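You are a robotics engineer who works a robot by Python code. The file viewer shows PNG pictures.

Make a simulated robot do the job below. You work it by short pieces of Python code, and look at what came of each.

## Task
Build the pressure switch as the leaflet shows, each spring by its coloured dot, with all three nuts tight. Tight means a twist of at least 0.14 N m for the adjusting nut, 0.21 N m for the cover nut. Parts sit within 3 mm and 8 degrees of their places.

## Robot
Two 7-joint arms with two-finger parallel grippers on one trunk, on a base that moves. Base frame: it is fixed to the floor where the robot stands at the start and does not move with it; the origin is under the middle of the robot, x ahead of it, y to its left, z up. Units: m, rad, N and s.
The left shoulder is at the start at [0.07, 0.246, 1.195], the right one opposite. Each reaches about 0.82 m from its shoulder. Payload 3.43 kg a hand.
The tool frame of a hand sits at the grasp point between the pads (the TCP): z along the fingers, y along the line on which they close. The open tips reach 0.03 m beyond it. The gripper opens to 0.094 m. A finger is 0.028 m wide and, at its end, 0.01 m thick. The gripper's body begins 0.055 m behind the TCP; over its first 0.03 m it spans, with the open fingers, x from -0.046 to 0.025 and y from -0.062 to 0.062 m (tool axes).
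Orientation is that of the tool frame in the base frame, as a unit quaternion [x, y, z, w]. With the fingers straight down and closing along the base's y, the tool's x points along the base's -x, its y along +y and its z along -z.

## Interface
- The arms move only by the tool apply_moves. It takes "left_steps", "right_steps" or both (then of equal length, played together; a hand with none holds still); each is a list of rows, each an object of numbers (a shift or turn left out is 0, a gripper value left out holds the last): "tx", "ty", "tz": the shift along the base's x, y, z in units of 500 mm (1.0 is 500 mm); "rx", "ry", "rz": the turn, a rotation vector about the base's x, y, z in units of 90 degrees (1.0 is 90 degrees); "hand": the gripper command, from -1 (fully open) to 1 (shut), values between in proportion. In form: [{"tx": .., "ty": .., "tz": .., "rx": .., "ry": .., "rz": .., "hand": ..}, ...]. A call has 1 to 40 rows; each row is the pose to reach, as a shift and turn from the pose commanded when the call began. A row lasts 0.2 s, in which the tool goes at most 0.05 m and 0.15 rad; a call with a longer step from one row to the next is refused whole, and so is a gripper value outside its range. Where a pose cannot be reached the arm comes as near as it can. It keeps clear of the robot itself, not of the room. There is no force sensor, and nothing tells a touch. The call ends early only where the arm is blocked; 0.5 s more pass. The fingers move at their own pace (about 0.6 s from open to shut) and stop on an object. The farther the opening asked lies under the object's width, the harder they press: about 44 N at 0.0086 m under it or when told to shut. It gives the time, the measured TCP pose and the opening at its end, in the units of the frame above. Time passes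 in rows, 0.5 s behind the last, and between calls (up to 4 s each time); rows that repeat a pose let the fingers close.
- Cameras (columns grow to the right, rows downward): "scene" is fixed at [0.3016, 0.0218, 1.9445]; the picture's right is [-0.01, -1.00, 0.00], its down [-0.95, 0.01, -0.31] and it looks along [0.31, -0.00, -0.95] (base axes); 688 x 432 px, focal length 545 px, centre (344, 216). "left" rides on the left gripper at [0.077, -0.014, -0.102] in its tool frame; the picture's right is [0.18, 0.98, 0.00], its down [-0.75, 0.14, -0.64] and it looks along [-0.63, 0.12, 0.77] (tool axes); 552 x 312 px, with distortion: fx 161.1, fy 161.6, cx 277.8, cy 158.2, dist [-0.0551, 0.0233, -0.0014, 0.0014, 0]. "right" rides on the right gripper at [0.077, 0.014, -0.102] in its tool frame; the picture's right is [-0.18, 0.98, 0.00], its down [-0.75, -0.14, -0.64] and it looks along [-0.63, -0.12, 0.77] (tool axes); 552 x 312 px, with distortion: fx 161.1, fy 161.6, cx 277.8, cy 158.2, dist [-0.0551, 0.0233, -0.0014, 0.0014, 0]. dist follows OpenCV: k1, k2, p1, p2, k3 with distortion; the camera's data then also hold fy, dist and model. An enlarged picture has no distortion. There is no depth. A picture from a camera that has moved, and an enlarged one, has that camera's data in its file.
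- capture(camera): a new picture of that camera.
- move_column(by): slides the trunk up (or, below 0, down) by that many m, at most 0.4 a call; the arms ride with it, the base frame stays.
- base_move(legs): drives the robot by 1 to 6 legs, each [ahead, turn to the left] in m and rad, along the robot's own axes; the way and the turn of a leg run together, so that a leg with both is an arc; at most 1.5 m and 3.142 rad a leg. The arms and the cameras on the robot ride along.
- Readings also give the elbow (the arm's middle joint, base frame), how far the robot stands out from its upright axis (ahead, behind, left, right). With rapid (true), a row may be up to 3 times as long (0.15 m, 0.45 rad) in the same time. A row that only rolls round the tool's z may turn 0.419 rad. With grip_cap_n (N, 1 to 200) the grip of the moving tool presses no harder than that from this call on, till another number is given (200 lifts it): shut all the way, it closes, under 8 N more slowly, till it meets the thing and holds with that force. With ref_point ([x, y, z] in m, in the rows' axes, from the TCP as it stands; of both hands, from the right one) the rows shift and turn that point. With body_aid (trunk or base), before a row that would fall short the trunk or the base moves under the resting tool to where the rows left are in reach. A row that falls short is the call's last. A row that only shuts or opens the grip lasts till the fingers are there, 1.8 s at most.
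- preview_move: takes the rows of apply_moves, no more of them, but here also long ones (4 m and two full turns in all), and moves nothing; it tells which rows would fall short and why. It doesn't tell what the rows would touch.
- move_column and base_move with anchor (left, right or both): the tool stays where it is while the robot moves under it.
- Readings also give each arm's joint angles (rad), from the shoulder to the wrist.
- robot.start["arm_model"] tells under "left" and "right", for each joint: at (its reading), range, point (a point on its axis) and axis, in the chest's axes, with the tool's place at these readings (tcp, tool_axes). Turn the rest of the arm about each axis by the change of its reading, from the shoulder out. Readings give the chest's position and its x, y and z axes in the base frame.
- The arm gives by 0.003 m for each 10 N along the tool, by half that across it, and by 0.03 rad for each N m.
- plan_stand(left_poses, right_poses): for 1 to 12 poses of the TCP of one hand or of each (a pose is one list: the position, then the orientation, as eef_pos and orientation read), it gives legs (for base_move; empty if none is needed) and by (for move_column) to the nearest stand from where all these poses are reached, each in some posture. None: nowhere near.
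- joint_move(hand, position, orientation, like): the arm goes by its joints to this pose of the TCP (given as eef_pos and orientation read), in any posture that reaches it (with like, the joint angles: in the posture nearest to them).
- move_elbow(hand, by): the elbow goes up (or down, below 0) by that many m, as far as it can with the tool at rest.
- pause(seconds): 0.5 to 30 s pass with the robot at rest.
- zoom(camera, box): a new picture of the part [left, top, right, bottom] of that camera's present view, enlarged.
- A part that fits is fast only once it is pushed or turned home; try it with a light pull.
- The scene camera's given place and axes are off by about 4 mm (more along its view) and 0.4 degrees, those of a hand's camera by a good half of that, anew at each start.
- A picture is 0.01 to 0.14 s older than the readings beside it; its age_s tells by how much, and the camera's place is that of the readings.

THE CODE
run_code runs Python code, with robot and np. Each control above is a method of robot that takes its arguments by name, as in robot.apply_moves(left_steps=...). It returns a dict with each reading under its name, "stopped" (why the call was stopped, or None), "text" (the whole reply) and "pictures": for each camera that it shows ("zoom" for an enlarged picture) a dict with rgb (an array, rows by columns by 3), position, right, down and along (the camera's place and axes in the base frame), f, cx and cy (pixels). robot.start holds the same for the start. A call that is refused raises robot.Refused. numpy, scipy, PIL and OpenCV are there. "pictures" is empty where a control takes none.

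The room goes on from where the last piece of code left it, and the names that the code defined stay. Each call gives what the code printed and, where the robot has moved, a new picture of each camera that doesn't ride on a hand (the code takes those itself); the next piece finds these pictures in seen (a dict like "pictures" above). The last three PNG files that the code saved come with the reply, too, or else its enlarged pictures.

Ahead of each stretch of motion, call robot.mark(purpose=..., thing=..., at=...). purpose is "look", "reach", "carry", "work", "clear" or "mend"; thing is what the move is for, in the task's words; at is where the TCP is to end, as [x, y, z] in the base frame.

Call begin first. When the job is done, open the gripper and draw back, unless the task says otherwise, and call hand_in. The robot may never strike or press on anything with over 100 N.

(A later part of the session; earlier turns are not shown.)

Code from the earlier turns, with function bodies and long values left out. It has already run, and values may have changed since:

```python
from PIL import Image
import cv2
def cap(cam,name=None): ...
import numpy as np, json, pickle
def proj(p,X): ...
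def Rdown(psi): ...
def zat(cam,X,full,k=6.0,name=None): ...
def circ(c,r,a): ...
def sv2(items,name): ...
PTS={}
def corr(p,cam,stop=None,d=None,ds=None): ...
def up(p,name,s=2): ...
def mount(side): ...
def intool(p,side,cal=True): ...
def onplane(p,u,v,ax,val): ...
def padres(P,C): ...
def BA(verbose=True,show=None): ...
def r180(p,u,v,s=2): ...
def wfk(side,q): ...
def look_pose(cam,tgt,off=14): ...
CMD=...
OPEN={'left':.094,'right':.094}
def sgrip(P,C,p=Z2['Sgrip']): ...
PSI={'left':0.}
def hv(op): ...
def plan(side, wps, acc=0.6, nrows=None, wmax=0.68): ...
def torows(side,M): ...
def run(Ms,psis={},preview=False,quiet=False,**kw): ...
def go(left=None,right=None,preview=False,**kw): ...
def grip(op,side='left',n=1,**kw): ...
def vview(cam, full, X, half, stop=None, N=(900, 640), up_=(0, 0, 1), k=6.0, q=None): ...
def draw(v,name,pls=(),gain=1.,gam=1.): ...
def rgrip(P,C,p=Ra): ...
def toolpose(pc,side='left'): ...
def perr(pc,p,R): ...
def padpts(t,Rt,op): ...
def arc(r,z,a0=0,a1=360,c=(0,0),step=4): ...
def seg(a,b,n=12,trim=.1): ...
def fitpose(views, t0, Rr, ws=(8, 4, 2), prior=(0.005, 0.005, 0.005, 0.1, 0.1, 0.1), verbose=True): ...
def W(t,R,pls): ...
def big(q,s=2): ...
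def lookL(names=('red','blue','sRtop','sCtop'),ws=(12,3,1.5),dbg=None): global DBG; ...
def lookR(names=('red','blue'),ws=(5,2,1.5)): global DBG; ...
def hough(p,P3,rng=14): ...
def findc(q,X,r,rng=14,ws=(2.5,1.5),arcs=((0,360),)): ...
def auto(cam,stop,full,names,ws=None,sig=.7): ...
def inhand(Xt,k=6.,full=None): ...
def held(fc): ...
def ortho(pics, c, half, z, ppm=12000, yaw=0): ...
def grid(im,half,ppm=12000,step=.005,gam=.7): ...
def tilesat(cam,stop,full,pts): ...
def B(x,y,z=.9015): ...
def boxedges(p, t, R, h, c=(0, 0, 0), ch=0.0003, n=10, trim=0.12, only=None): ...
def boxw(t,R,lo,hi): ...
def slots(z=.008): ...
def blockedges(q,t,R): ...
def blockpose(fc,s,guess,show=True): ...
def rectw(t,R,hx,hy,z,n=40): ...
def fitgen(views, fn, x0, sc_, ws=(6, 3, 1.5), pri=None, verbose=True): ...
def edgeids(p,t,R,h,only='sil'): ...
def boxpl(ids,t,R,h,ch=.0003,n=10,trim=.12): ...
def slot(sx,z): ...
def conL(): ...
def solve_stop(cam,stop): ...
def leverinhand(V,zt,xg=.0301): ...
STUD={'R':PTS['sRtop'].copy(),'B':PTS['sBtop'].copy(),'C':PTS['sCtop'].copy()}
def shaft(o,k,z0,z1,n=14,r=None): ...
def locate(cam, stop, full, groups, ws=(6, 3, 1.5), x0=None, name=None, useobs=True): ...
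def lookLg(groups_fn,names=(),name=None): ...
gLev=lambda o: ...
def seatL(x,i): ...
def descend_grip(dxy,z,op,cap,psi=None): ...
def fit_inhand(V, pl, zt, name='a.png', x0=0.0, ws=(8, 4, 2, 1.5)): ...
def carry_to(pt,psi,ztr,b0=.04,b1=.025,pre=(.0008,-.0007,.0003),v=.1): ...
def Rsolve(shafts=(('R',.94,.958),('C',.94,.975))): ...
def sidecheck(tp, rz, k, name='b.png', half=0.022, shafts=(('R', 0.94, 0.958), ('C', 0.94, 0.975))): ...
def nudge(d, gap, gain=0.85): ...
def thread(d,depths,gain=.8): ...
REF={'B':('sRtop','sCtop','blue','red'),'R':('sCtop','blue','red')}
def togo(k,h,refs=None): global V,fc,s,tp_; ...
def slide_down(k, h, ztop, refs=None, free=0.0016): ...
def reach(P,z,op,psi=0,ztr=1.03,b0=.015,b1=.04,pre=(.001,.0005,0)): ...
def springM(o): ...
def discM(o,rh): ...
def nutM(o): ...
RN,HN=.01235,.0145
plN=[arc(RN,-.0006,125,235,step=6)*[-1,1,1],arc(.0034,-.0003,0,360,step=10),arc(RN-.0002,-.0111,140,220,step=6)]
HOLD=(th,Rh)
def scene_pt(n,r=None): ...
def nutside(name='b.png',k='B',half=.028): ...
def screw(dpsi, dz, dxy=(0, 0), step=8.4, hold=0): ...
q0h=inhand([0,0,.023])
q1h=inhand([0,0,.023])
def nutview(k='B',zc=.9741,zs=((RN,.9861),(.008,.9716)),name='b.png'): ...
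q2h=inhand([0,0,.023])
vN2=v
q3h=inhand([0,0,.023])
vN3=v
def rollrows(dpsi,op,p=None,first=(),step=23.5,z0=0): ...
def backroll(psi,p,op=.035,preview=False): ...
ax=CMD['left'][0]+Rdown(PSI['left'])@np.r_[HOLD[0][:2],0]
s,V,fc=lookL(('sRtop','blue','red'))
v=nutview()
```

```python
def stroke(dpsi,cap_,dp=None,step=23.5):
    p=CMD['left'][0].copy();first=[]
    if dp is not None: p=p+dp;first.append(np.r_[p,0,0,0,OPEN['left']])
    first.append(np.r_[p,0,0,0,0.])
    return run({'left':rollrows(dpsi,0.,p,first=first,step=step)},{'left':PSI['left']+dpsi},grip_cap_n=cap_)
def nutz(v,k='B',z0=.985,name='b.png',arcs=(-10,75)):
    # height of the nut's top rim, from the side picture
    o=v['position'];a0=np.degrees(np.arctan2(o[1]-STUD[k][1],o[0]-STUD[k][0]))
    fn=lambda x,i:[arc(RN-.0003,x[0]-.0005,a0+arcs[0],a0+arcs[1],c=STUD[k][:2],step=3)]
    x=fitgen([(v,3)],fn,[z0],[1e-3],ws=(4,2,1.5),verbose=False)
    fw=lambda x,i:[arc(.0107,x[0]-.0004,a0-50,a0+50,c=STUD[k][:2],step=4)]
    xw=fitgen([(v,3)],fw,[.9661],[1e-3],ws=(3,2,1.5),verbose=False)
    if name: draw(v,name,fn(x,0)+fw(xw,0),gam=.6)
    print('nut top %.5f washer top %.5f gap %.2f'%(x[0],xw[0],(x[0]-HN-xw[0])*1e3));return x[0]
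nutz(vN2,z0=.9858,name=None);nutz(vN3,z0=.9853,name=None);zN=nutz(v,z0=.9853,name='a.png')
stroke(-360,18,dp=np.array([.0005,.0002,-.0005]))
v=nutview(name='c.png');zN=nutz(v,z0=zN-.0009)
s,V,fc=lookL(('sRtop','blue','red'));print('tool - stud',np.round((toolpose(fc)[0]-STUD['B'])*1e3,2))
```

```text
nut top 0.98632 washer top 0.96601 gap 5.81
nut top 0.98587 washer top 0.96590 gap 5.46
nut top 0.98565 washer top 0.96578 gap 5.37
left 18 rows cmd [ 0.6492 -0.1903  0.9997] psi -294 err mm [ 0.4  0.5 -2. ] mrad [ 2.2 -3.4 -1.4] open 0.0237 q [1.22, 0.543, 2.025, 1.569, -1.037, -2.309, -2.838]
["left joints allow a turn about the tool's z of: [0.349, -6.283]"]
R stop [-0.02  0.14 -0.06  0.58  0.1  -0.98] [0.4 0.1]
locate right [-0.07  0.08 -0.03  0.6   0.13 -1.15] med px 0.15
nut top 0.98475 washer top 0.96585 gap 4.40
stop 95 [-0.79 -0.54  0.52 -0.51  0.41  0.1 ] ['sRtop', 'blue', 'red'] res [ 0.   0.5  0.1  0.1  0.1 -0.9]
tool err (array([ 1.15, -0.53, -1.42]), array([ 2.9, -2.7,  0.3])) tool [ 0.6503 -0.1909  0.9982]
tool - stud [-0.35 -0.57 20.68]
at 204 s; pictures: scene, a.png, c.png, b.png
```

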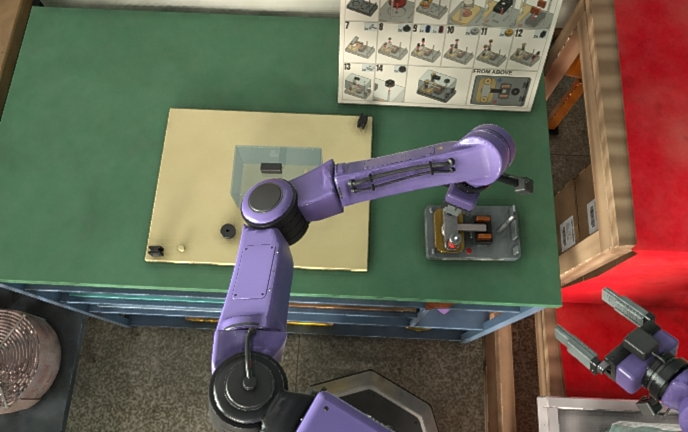

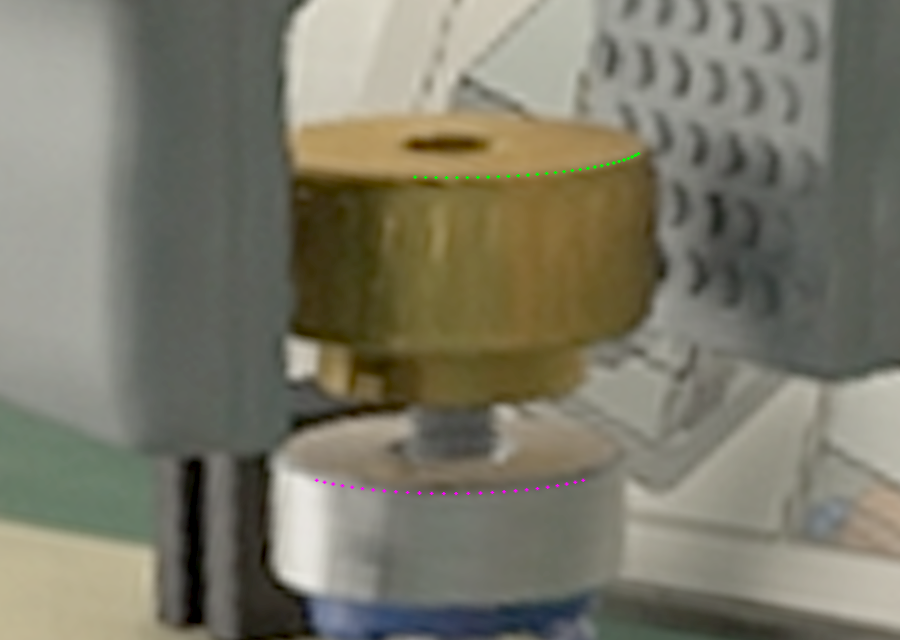

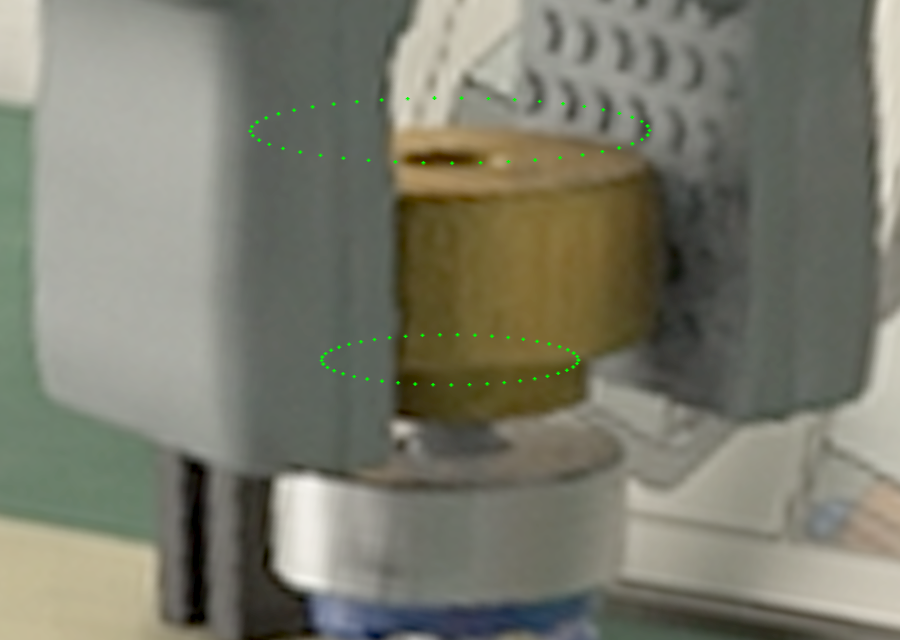

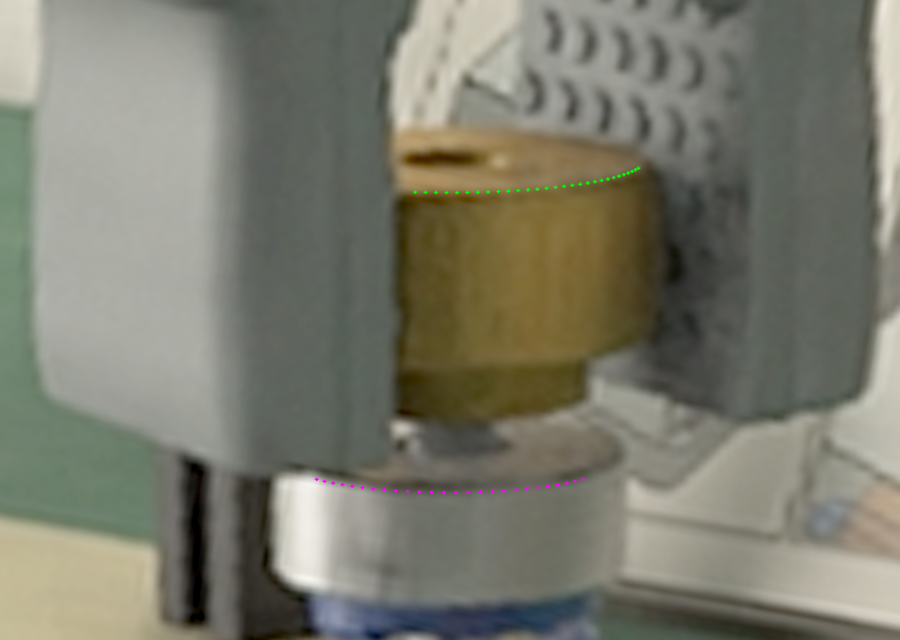

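```python
for i in range(3):
    p=CMD['left'][0].copy()
    run({'left':rollrows(360,.035,first=[np.r_[p,0,0,0,.035]])},{'left':PSI['left']+360})
    stroke(-360,18)
    v=nutview(name='c.png');z1=nutz(v,z0=zN-.0009,name='abc'[i]+'1.png');adv=zN-z1;zN=z1
    s,V,fc=lookL(('sRtop','blue','red'));print('advance mm %.2f'%(adv*1e3),'tool - stud',np.round((toolpose(fc)[0]-STUD['B'])*1e3,2))
    if adv<.0006 or abs(perr(fc,*CMD['left'])[1][2])>5: break
c,r_,e,q=scene_pt('red');print('base: red dot shift mm',np.round((c-PTS['red'])*1e3,2))
```

```text
left 17 rows cmd [ 0.6492 -0.1903  0.9997] psi 66 err mm [-0.8 -0.8 -0.9] mrad [3.4 2.2 3. ] open 0.0347 q [2.082, 0.447, 0.878, 1.564, -0.672, -1.384, 2.927]
["left joints allow a turn about the tool's z of: [6.283, -0.873]"]
left 17 rows cmd [ 0.6492 -0.1903  0.9997] psi -294 err mm [ 0.4 -0.1 -1.4] mrad [-1.1  1.7 -1.4] open 0.0238 q [1.285, 0.569, 1.943, 1.571, -1.023, -2.225, -2.88]
["left joints allow a turn about the tool's z of: [0.349, -6.283]"]
R stop [-0.01  0.08 -0.11  0.51  0.12 -1.02] [0.4 0.1]
locate right [-0.04  0.04 -0.09  0.52  0.14 -1.17] med px 0.18
nut top 0.98380 washer top 0.96579 gap 3.51
stop 96 [-1.86  0.52  0.74  0.29 -0.1   0.49] ['sRtop', 'blue', 'red'] res [ 0.4 -0.3 -0.4  1.2  0.2 -0.3]
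tool err (array([ 1.1 , -0.38, -0.87]), array([-3.5, -2.3, -3.4])) tool [ 0.6503 -0.1907  0.9988]
advance mm 0.95 tool - stud [-0.4  -0.42 21.23]
left 17 rows cmd [ 0.6492 -0.1903  0.9997] psi 66 err mm [ 0.  -2.4 -0.9] mrad [4.4 0.5 3. ] open 0.0346 q [2.15, 0.387, 0.78, 1.564, -0.599, -1.311, 2.862]
["left joints allow a turn about the tool's z of: [6.283, -0.873]"]
left 17 rows cmd [ 0.6492 -0.1903  0.9997] psi -294 err mm [ 0.4 -1.1 -0.9] mrad [ 1.1 -1.7 -1.4] open 0.0236 q [1.326, 0.581, 1.878, 1.571, -1.028, -2.159, -2.909]
["left joints allow a turn about the tool's z of: [0.349, -6.283]"]
R stop [ 0.26 -0.67 -0.67 -0.35  0.31 -1.68] [-0.1 -0.2]
locate right [ 0.13 -0.91 -0.58 -0.17  0.44 -1.74] med px 0.25
nut top 0.98271 washer top 0.96648 gap 1.72
stop 97 [ 0.19 -0.51 -0.79  0.03 -0.26  0.11] ['sRtop', 'blue', 'red'] res [ 0.  -0.3  0.3 -0.2 -0.4  0.1]
tool err (array([ 0.94, -1.63, -0.65]), array([ 1.1, -1.2, -0.1])) tool [ 0.6501 -0.192   0.999 ]
advance mm 1.09 tool - stud [-0.55 -1.68 21.46]
left 17 rows cmd [ 0.6492 -0.1903  0.9997] psi 66 err mm [-0.8 -0.6 -0.8] mrad [0.6 2.8 3. ] open 0.0346 q [2.19, 0.354, 0.719, 1.567, -0.545, -1.265, 2.813]
["left joints allow a turn about the tool's z of: [6.283, -0.873]"]
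left 17 rows cmd [ 0.6492 -0.1903  0.9997] psi -294 err mm [ 0.2 -0.8  1.1] mrad [-0.6 -2.8 -4.2] open 0.0238 q [1.363, 0.588, 1.838, 1.567, -1.012, -2.131, -2.927]
["left joints allow a turn about the tool's z of: [0.349, -6.283]"]
R stop [ 0.33  0.16  0.58  0.99 -0.57 -1.17] [0.4 0.4]
locate right [ 0.1  -0.13  0.9   0.85 -0.06 -1.31] med px 0.21
nut top 0.98261 washer top 0.96656 gap 1.55
stop 98 [ 0.05 -0.43 -0.41  0.05 -0.21  0.27] ['sRtop', 'blue', 'red'] res [ 0.  -0.3  0.1  0.2 -0.1 -0.1]
tool err (array([ 1.03, -1.12,  1.99]), array([-0.8, -1.6, -3.7])) tool [ 0.6502 -0.1915  1.0017]
advance mm 0.10 tool - stud [-0.47 -1.17 24.09]
base: red dot shift mm [-0.08  0.05  0.  ]
at 231 s; pictures: scene, b1.png, c.png, c1.png
```

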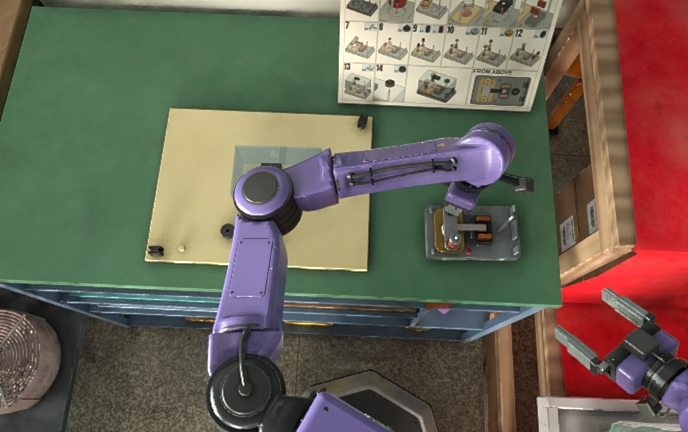

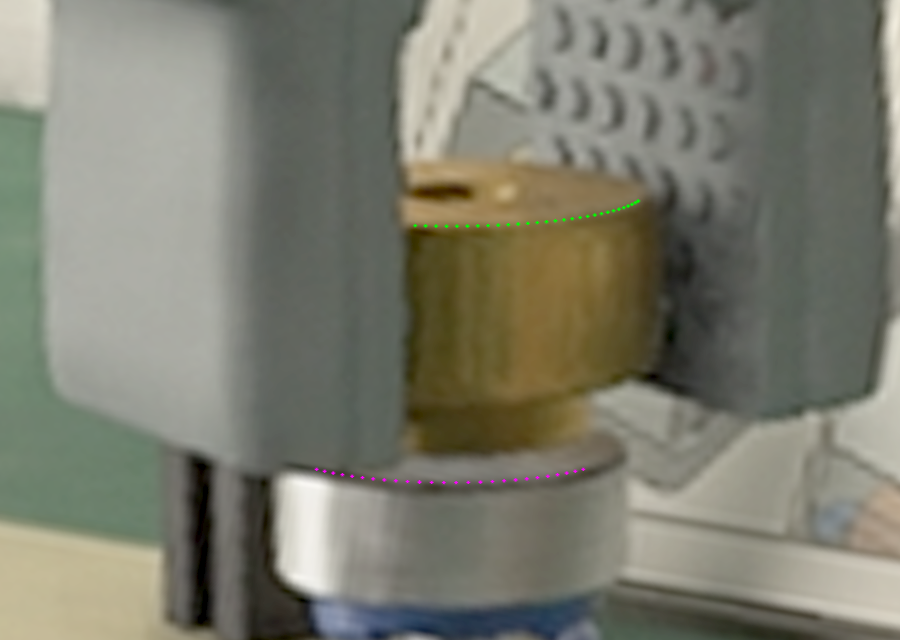

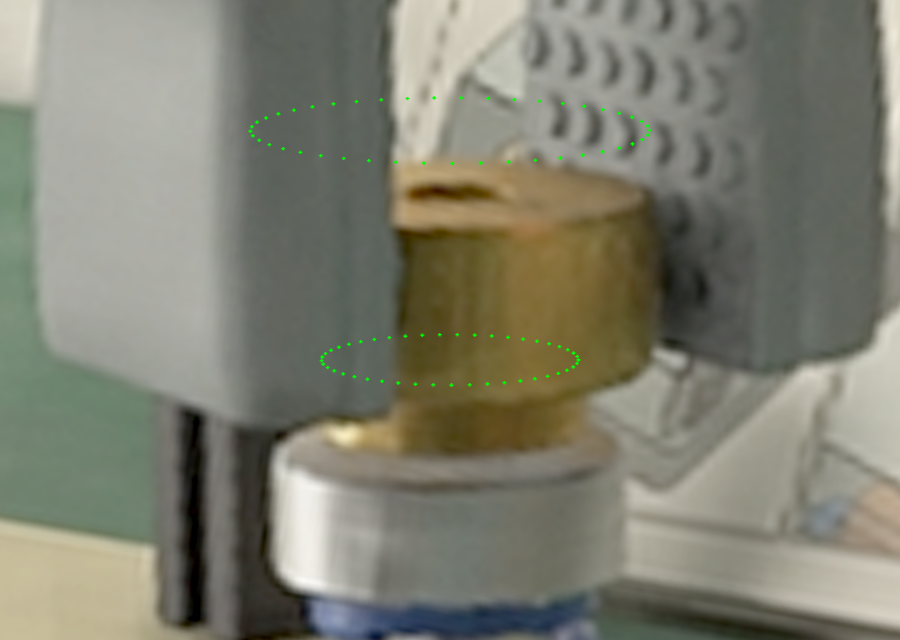

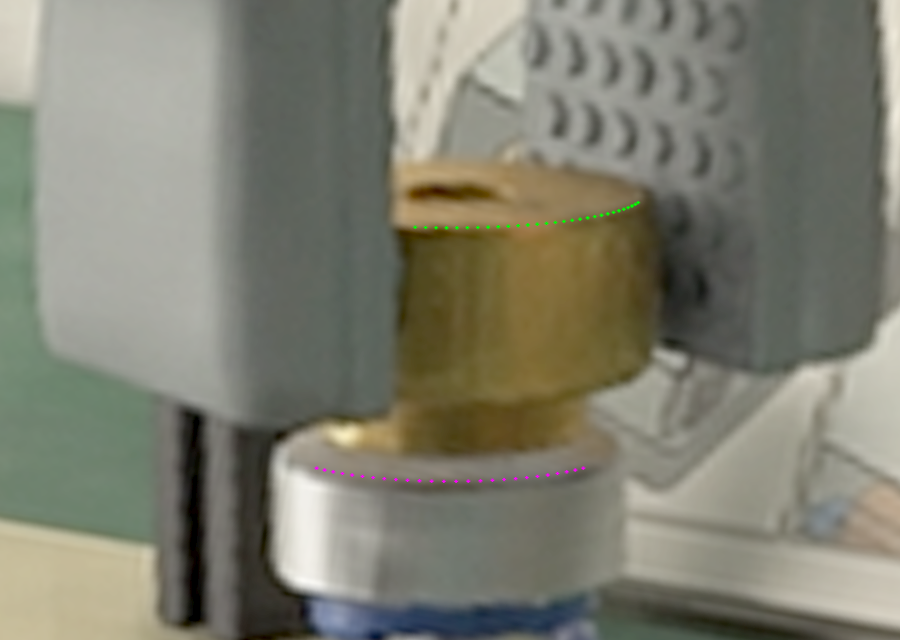

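```python
def knurl(zt,r=RN,z0=-.002,z1=-.009,V=None,c=(0,0)):
    # unwrapped side of the held nut in the tool frame (angle across, height down)
    q=inhand([0.008,0,zt+.005],full=V);a=np.radians(np.arange(-60,60,.2));zz=zt-np.linspace(z0,z1,60)
    A,Z=np.meshgrid(a,zz);X=np.c_[c[0]+r*np.cos(A).ravel(),c[1]+r*np.sin(A).ravel(),Z.ravel()]
    w=proj(q,X).reshape(*A.shape,2).astype(np.float32);return cv2.remap(q['rgb'],w[...,0],w[...,1],cv2.INTER_CUBIC),q
def stack(ims,name):
    o=np.vstack([np.vstack([np.clip(255*(i/max(1,np.percentile(i,99)))**.8,0,255).astype(np.uint8),np.zeros((4,i.shape[1],3),np.uint8)]) for i in ims]).copy()
    o=cv2.resize(o,None,fx=2,fy=2,interpolation=cv2.INTER_CUBIC)
    for k in range(0,1200,100): cv2.line(o,(k,0),(k,8),(0,255,0),1)
    Image.fromarray(o).save(name)
zt=toolpose(fc)[0][2]-.9822;K=[knurl(zt)[0]]
p=CMD['left'][0].copy()
run({'left':rollrows(-5,0.,p,first=[np.r_[p,0,0,0,0.]],step=2.5)},{'left':PSI['left']-5},grip_cap_n=35)
K.append(knurl(zt)[0]);stack(K,'a.png')
s,V,fc=lookL(('sRtop','blue','red'));up(inhand([0,0,.023],full=V),'b.png')
```

```text
left 3 rows cmd [ 0.6492 -0.1903  0.9997] psi -299 err mm [-0.7  0.6  1.7] mrad [-0.7 -2.7 10.4] open 0.0234 q [1.358, 0.588, 1.845, 1.569, -1.012, -2.135, -2.998]
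["left joints allow a turn about the tool's z of: [0.349, -6.283]"]
stop 99 [ 0.34 -0.46 -1.14  0.03 -0.12  0.07] ['sRtop', 'blue', 'red'] res [-0.3 -0.3  0.2 -0.1 -0.1  0.1]
tool err (array([ 1.32, -0.56,  2.  ]), array([-0.2, -0.8, 10.7])) tool [ 0.6505 -0.1909  1.0017]
at 232 s; pictures: scene, a.png, b.png
```

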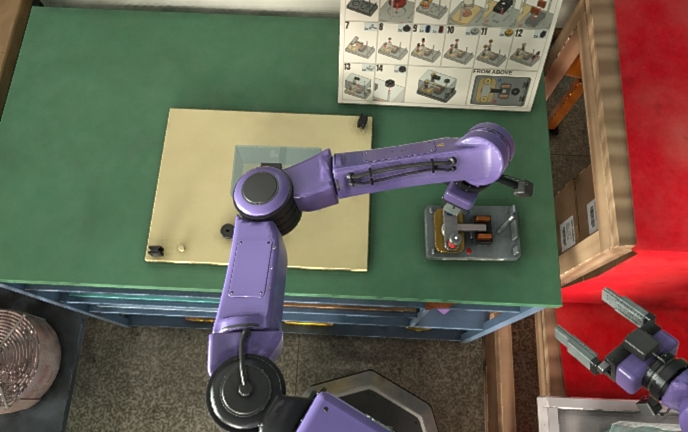

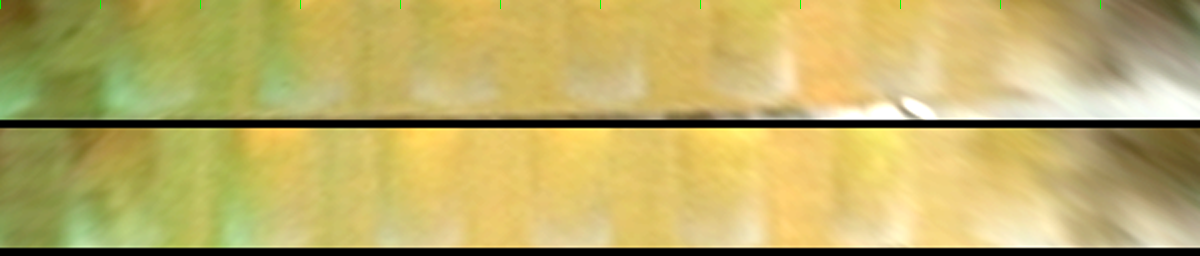

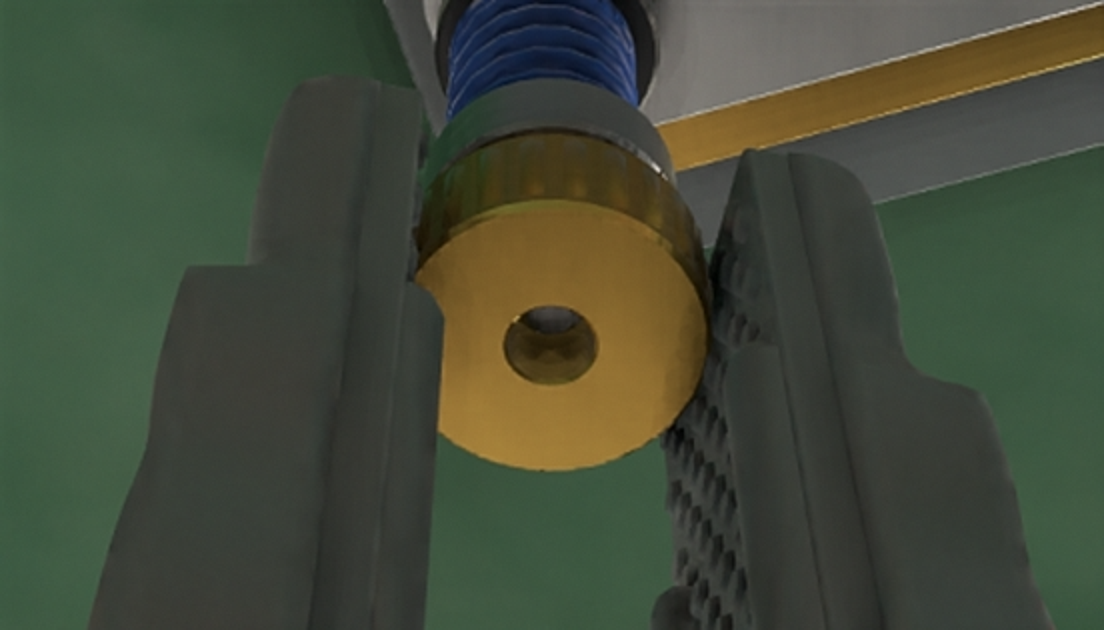

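```python
P=PTS['nutB'];print(P)
x0,y0,z0=CMD['left'][0];p=np.array([P[0]-.001,P[1]-.0012,.943])
wp=[dict(p=[x0,y0,1.035],b=.012,psi=-275),dict(p=[p[0],p[1],1.035],b=.05,psi=-160,op=.040),dict(p=p,v=.14,psi=-135)]
OPEN_=OPEN['left'];OPEN['left']=.036
M,ps=plan('left',wp);print(len(M));print(np.round(np.c_[M[:,:3],np.degrees(M[:,5]),M[:,6]],3));OPEN['left']=OPEN_
```

```text
[0.5896 0.1579 0.9055]
23
[[  0.649  -0.19    1.003   2.428   0.036]
 [  0.649  -0.19    1.013   8.895   0.036]
 [  0.649  -0.19    1.024  16.597   0.036]
 [  0.648  -0.186   1.033  24.299   0.036]
 [  0.645  -0.166   1.035  32.001   0.036]
 [  0.641  -0.143   1.035  39.702   0.037]
 [  0.637  -0.12    1.035  47.404   0.037]
 [  0.633  -0.096   1.035  55.106   0.037]
 [  0.629  -0.073   1.035  62.808   0.037]
 [  0.625  -0.05    1.035  70.509   0.038]
 [  0.621  -0.027   1.035  78.211   0.038]
 [  0.617  -0.004   1.035  85.913   0.038]
 [  0.613   0.02    1.035  93.615   0.038]
 [  0.608   0.043   1.035 101.316   0.039]
 [  0.604   0.066   1.035 109.018   0.039]
 [  0.6     0.089   1.035 116.72    0.039]
 [  0.596   0.113   1.035 124.422   0.039]
 [  0.593   0.132   1.031 132.124   0.04 ]
 [  0.59    0.147   1.02  139.825   0.04 ]
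 [  0.589   0.155   1.002 147.527   0.04 ]
 [  0.589   0.157   0.976 155.151   0.04 ]
 [  0.589   0.157   0.952 161.572   0.04 ]
 [  0.589   0.157   0.943 164.      0.04 ]]
at 232 s; pictures: none, as the robot has not moved
```

```python
robot.mark(purpose='clear',thing='brass adjusting nut',at=[0.649,-0.190,1.035])
grip(.036)
v=nutview(name='c.png');nutz(v,z0=.9826,name=None)
robot.mark(purpose='reach',thing='second brass adjusting nut',at=[float(P[0]),float(P[1]),0.9225])
go(wp)
s,V,fc=lookL(('nutB','nutA')[:1])
q=corr(zat('left',P,fc),'left',s)
x=fitgen([(q,1)],nutM([q['position']]),[P[0],P[1],P[2],.01235,.8944],[1e-3]*5,pri=[5e-3,5e-3,1e-5,2e-4,5e-4])
draw(big(q),'a.png',nutM([q['position']])(x,0),gam=.8);up(V,'b.png')
t,R=toolpose(fc);print('nut - tool',np.round((x[:2]-t[:2])*1e3,2),'tool z',t[2])
```

```text
left 1 rows cmd [ 0.6492 -0.1903  0.9997] psi -299 err mm [-0.6  0.3  1.6] mrad [-1.7 -1.   3.2] open 0.0365 q [1.358, 0.588, 1.847, 1.569, -1.014, -2.136, -3.007]
["left joints allow a turn about the tool's z of: [0.349, -6.283]"]
R stop [ 0.27  0.17  0.49  0.94 -0.46 -1.13] [0.4 0.4]
locate right [ 0.07 -0.12  0.74  0.89 -0.02 -1.29] med px 0.16
nut top 0.98252 washer top 0.96647 gap 1.55
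left 23 rows cmd [0.5886 0.1567 0.943 ] psi -135 err mm [ 1.4  2.3 -1.2] mrad [ 0.3  4.5 -1.4] open 0.0397 q [1.55, 1.881, 1.377, 2.356, -1.197, -1.702, -0.824]
["left joints allow a turn about the tool's z of: [2.094, -3.84]"]
stop 100 [ 0.22 -0.34  0.09 -0.05 -0.03 -0.  ] ['nutB'] res [0.2 0.1]
tool err (array([ 1.92,  1.11, -0.8 ]), array([0.2, 2.8, 0.6])) tool [0.5905 0.1578 0.9422]
fit [0.58952, 0.15773, 0.90548, 0.01247, 0.89453] med res 0.17
nut - tool [-1.   -0.08] tool z 0.9421991663334641
at 237 s; pictures: scene, c.png, a.png, b.png
```

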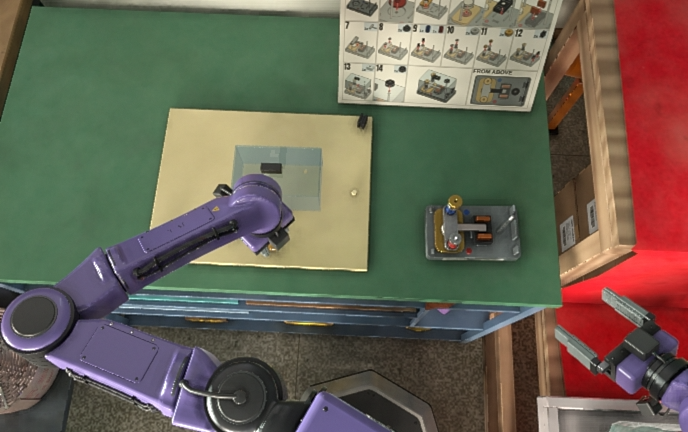

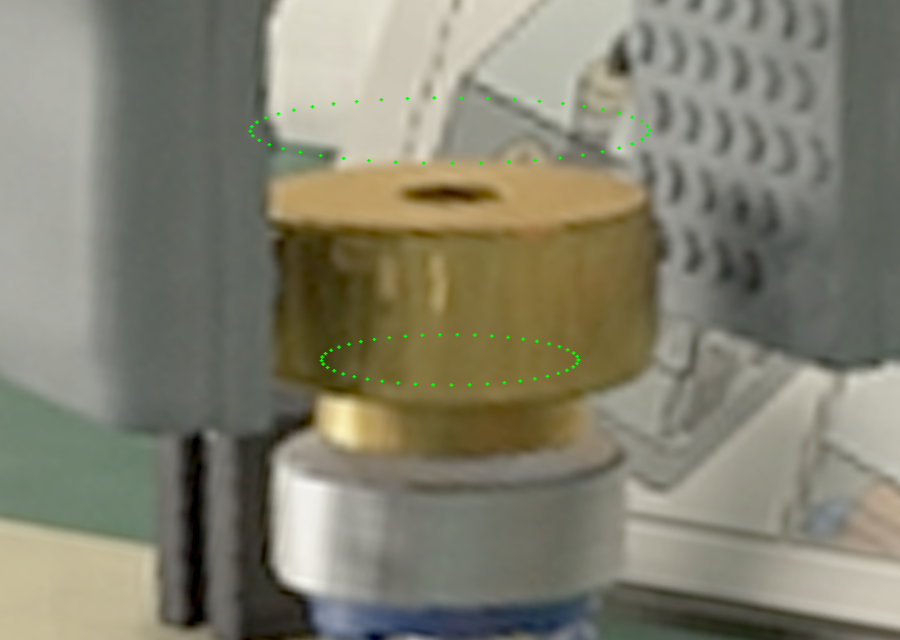

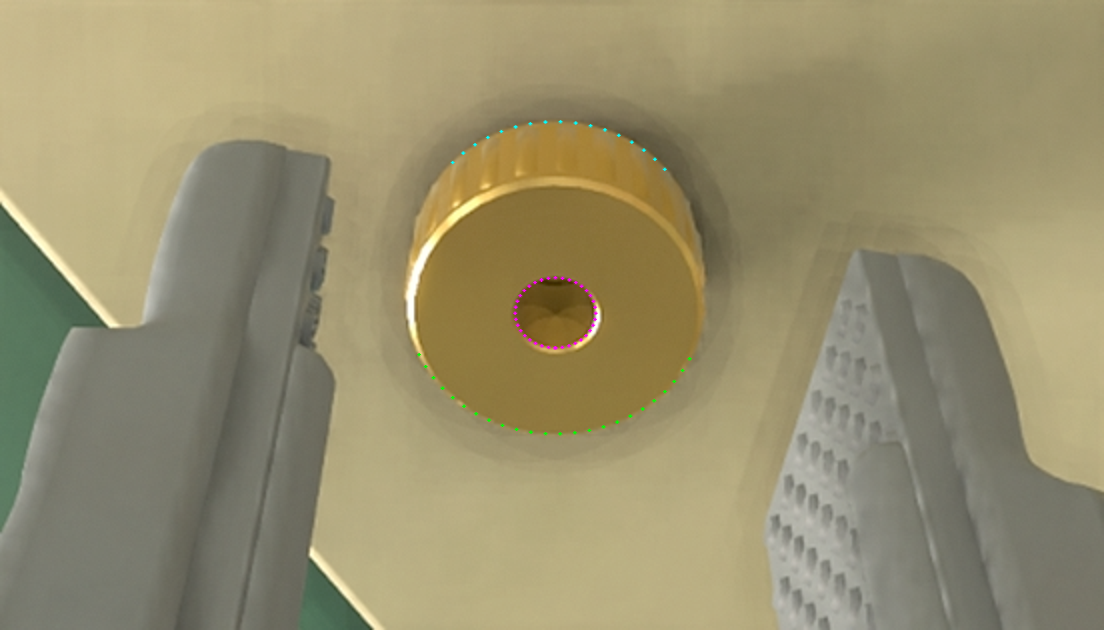

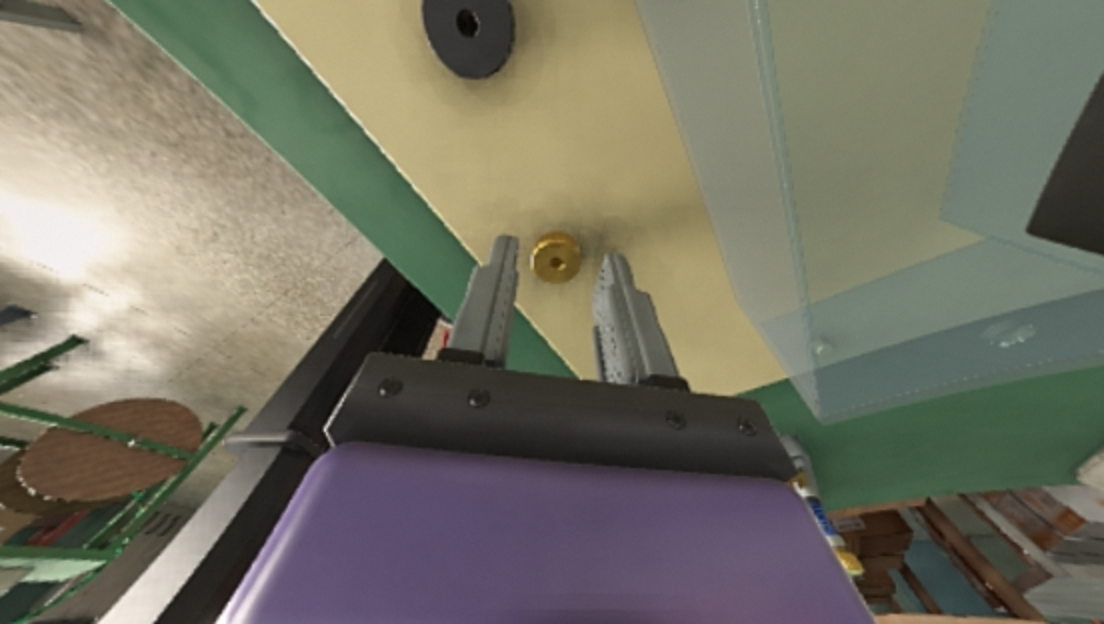

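```python
sN=s;ZN=dict(full=V)
for nm,X in dict(hole=PTS['covhole'],c1=(0.6617,0.066,.975),c3=(0.6617,0.066,.895),c4=(0.765,0.063,.891),knob=(.707,.137,.99),knob2=(.707,.137,.978),cnut=PTS['cnut'],e1=(.664,.15,.975),e2=(.664,.15,.891),e3=(.6665,.21,.891)).items(): ZN[nm]=zat('left',X,fc)
descend_grip((-.0008,.0009),.9226,.034,25)
s,V,fc=lookL(('cnut',));zt=toolpose(fc)[0][2]-P[2];print(zt)
th,Rh=fit_inhand(V,plN,zt);HOLD=(th,Rh)
```

```text
left 3 rows cmd [0.5878 0.1576 0.9226] psi -135 err mm [-0.3  2.1 -1.4] mrad [ 1.8  0.8 -1.4] open 0.0341 q [1.534, 1.873, 1.319, 2.347, -1.278, -1.628, -0.846]
["left joints allow a turn about the tool's z of: [2.094, -3.84]"]
left 1 rows cmd [0.5878 0.1576 0.9226] psi -135 err mm [ 1.3  1.8 -1.2] mrad [-0.8  1.8 -1.4] open 0.0236 q [1.534, 1.873, 1.321, 2.347, -1.276, -1.63, -0.846]
["left joints allow a turn about the tool's z of: [2.094, -3.84]"]
stop 101 [ 1.23 -0.92 -0.21 -0.13 -0.03 -0.31] ['cnut'] res [ 0.3 -0. ]
tool err (array([0.32, 0.86, 0.17]), array([ 1.3,  1.5, -2.1])) tool [0.5881 0.1585 0.9228]
0.01728866561992426
in hand [ 0.28 -0.01 17.29]
at 240 s; pictures: scene, a.png
```

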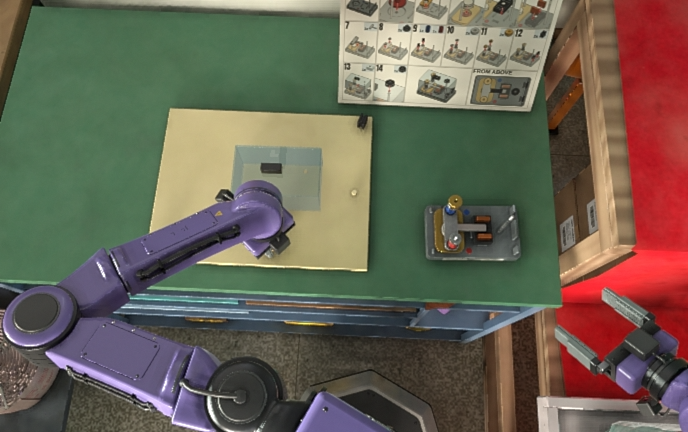

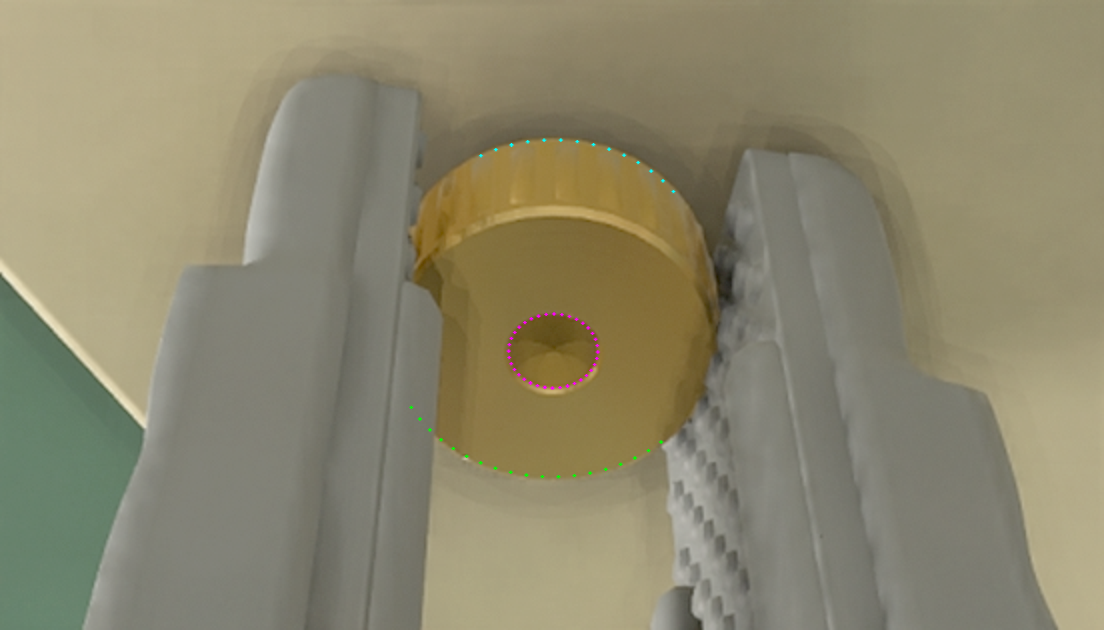

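```python
off=Rdown(42)@HOLD[0]
tgt=STUD['R']+[0,0,HN+.004]-off;print(tgt)
robot.mark(purpose='carry',thing='second brass adjusting nut',at=[float(tgt[0]),float(tgt[1]),1.003])
x0,y0,z0=CMD['left'][0];p=tgt-[.0005,0,0]
go([dict(p=[x0,y0,1.045],b=.05,psi=-100),dict(p=[p[0],p[1],1.045],b=.025,psi=25),dict(p=p,v=.1,psi=42)])
V=cap('left');th,Rh=fit_inhand(V,plN,HOLD[0][2]);HOLD=(th,Rh)
s,V,fc=lookL(('sCtop','blue','red'),dbg='c.png');tp_,_=held(fc);d=STUD['R']+[0,0,HN]-tp_;print('to go',np.round(d*1e3,2))
v=nutside(k='R')
```

```text
[ 0.5828 -0.1894  1.0133]
left 25 rows cmd [ 0.5823 -0.1894  1.0133] psi 42 err mm [-0.6  0.9 -0.6] mrad [ 2.6 -1.2  3.5] open 0.0236 q [1.77, 0.621, 1.374, 1.796, -0.887, -1.759, 2.962]
["left joints allow a turn about the tool's z of: [6.283, -1.222]"]
in hand [ 0.18  0.06 17.29]
stop 102 [-0.35 -0.44  0.38  0.03  0.34 -0.24] ['sCtop', 'blue', 'red'] res [-0.3 -0.   0.1 -0.5  0.5  0.4]
tool err (array([-0.27,  1.  ,  0.15]), array([ 3.6, -1.1,  5.2])) tool [ 0.582  -0.1884  1.0135]
to go [ 0.72 -1.18 -4.15]
R stop [ 0.39  0.14  0.67  1.03 -0.67 -1.23] [0.4 0.5]
locate right [ 0.13 -0.19  1.05  0.81 -0.07 -1.35] med px 0.22
at 245 s; pictures: scene, a.png, c.png, b.png
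```

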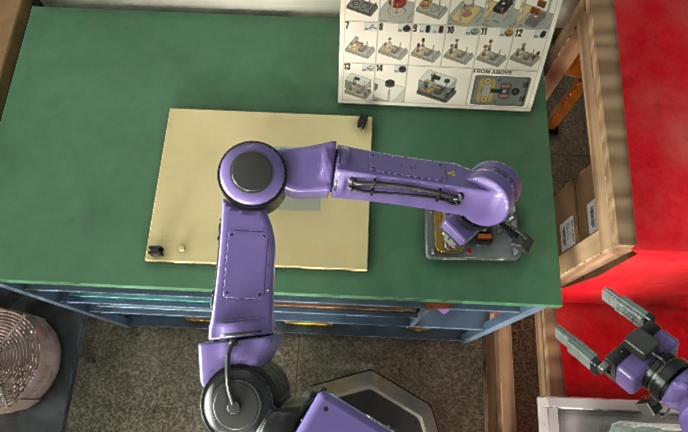

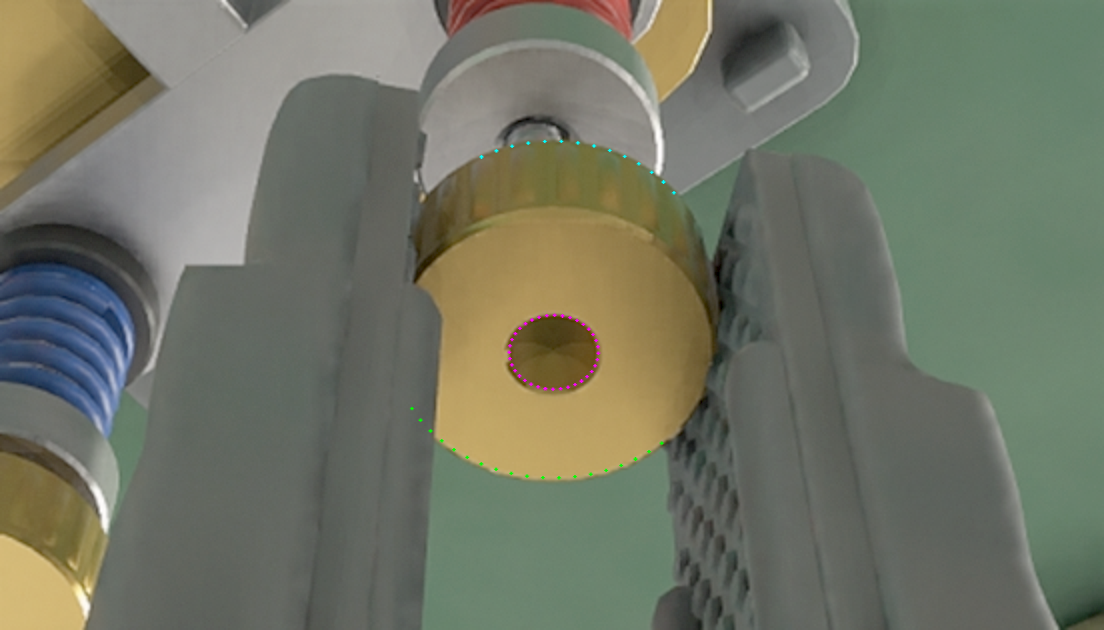

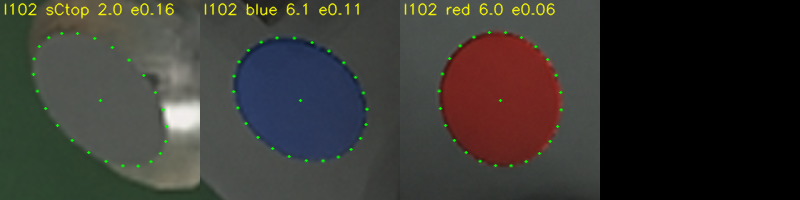

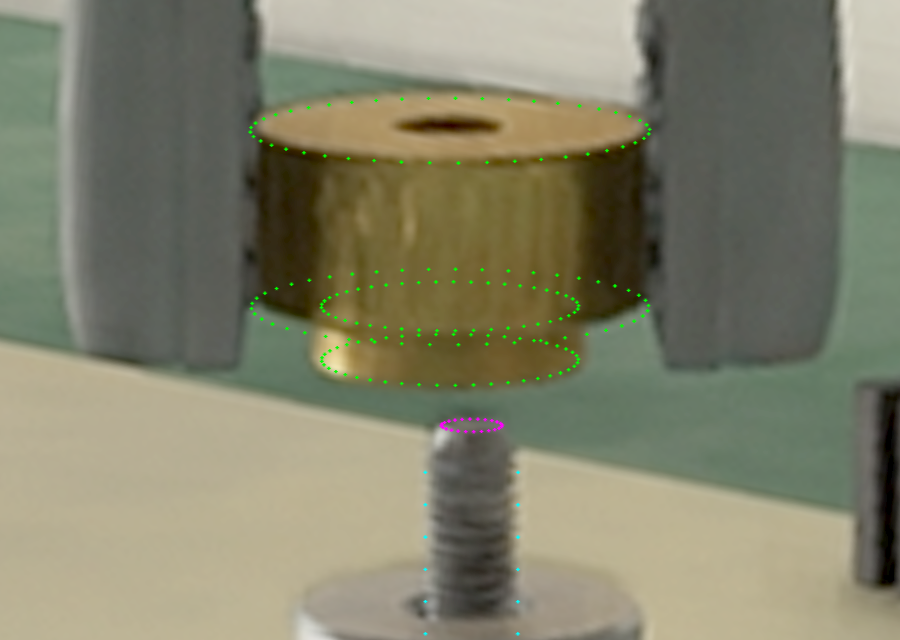

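```python
thread(d,(-.0015,-.0003,.002,.005,.0078),gain=.85)
d=togo('R',HN);print('nut top',tp_);v=nutside(k='R')
```

```text
left 5 rows cmd [ 0.5829 -0.1904  1.0014] psi 42 err mm [-1.   1.1  2.2] mrad [ 5.2 -2.3  1.6] open 0.0235 q [1.852, 0.59, 1.251, 1.784, -0.88, -1.644, 2.894]
["left joints allow a turn about the tool's z of: [6.283, -1.222]"]
stop 103 [ 0.64  0.27 -1.75 -0.65  0.23  0.11] ['sCtop', 'blue', 'red'] res [ 0.2  0.5 -0.4 -1.2 -0.2 -0.1]
tool err (array([-0.09,  0.94,  2.02]), array([ 6.1, -0. ,  3.5])) tool [ 0.5828 -0.1895  1.0034]
to go [-0.05 -0.15  5.94]
nut top [ 0.5826 -0.1894  0.9861]
R stop [ 0.22 -0.52 -0.54 -0.16  0.25 -1.56] [ 0.  -0.1]
locate right [ 0.09 -0.76 -0.44 -0.02  0.39 -1.67] med px 0.22
at 247 s; pictures: scene, b.png
```

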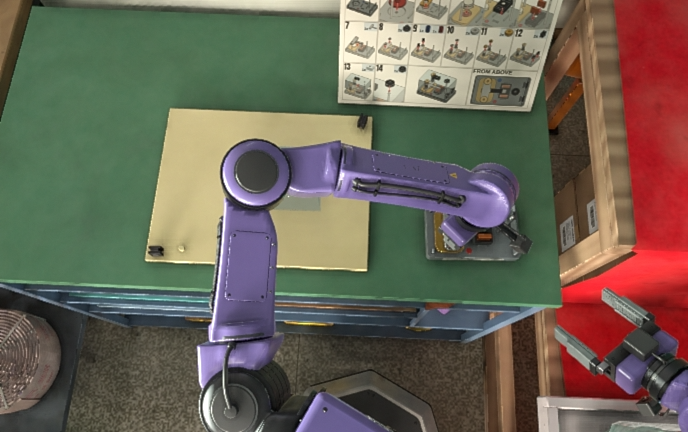

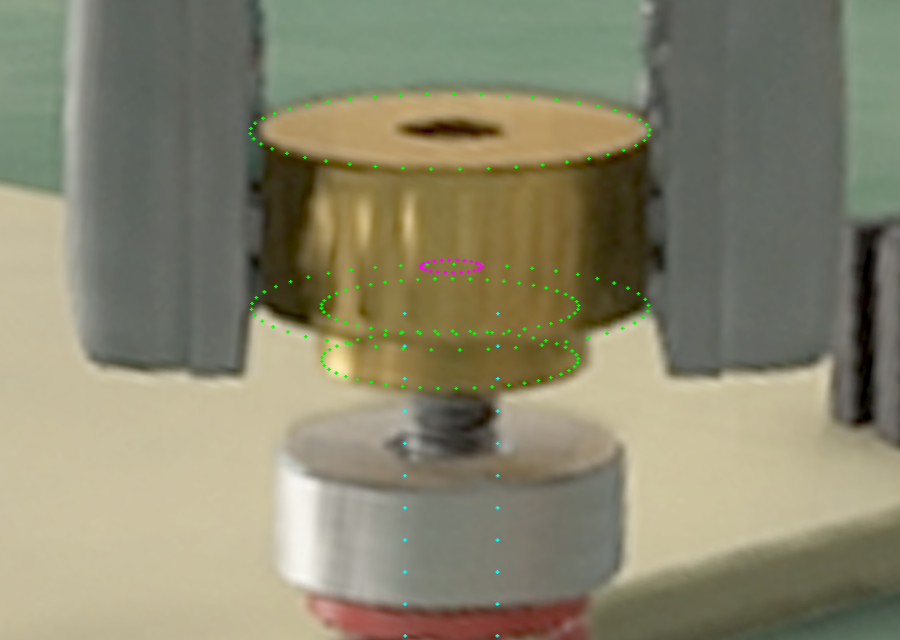

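```python
robot.mark(purpose='work',thing='second brass adjusting nut',at=[0.583,-0.190,1.0])
v=nutview(k='R',name='c.png');zN=nutz(v,k='R',z0=.9865,name=None)
M=rollrows(-360,0.);r=run({'left':M},preview=True)
if 'every row' in r['text']:
    run({'left':M},{'left':PSI['left']-360})
    v=nutview(k='R',name='c.png');z1=nutz(v,k='R',z0=zN-.0009);print('advance',(zN-z1)*1e3);zN=z1
    s,V,fc=lookL(REF['R']);print('tool - stud',np.round((toolpose(fc)[0]-STUD['R'])*1e3,2))
```

```text
R stop [ 0.23 -0.58 -0.59 -0.23  0.27 -1.6 ] [-0.  -0.1]
locate right [ 0.14 -0.73 -0.53 -0.12  0.37 -1.68] med px 0.20
nut top 0.98663 washer top 0.96592 gap 6.21
every row is in reach
left 16 rows cmd [ 0.5829 -0.1904  1.0014] psi -318 err mm [-0.6  0.7  1.6] mrad [ 1.2  2.6 -2.9] open 0.0235 q [1.091, 0.508, 2.131, 1.78, -0.93, -2.525, -2.934]
["left joints allow a turn about the tool's z of: [0.175, -6.283]"]
R stop [ 0.25 -0.06  0.15  0.57 -0.23 -1.27] [0.3 0.2]
locate right [ 0.3   0.03  0.15  0.43 -0.21 -1.33] med px 0.17
nut top 0.98605 washer top 0.96624 gap 5.31
advance 0.5791477645795684
stop 104 [-1.37 -1.29 -0.13 -0.55  0.72  0.09] ['sCtop', 'blue', 'red'] res [-0.2  0.3  0.2 -0.6  0.2 -0.6]
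tool err (array([0.21, 1.01, 0.84]), array([ 2.6,  4.1, -2.8])) tool [ 0.5831 -0.1894  1.0022]
tool - stud [ 0.53  0.21 24.67]
at 250 s; pictures: scene, c.png, b.png
```

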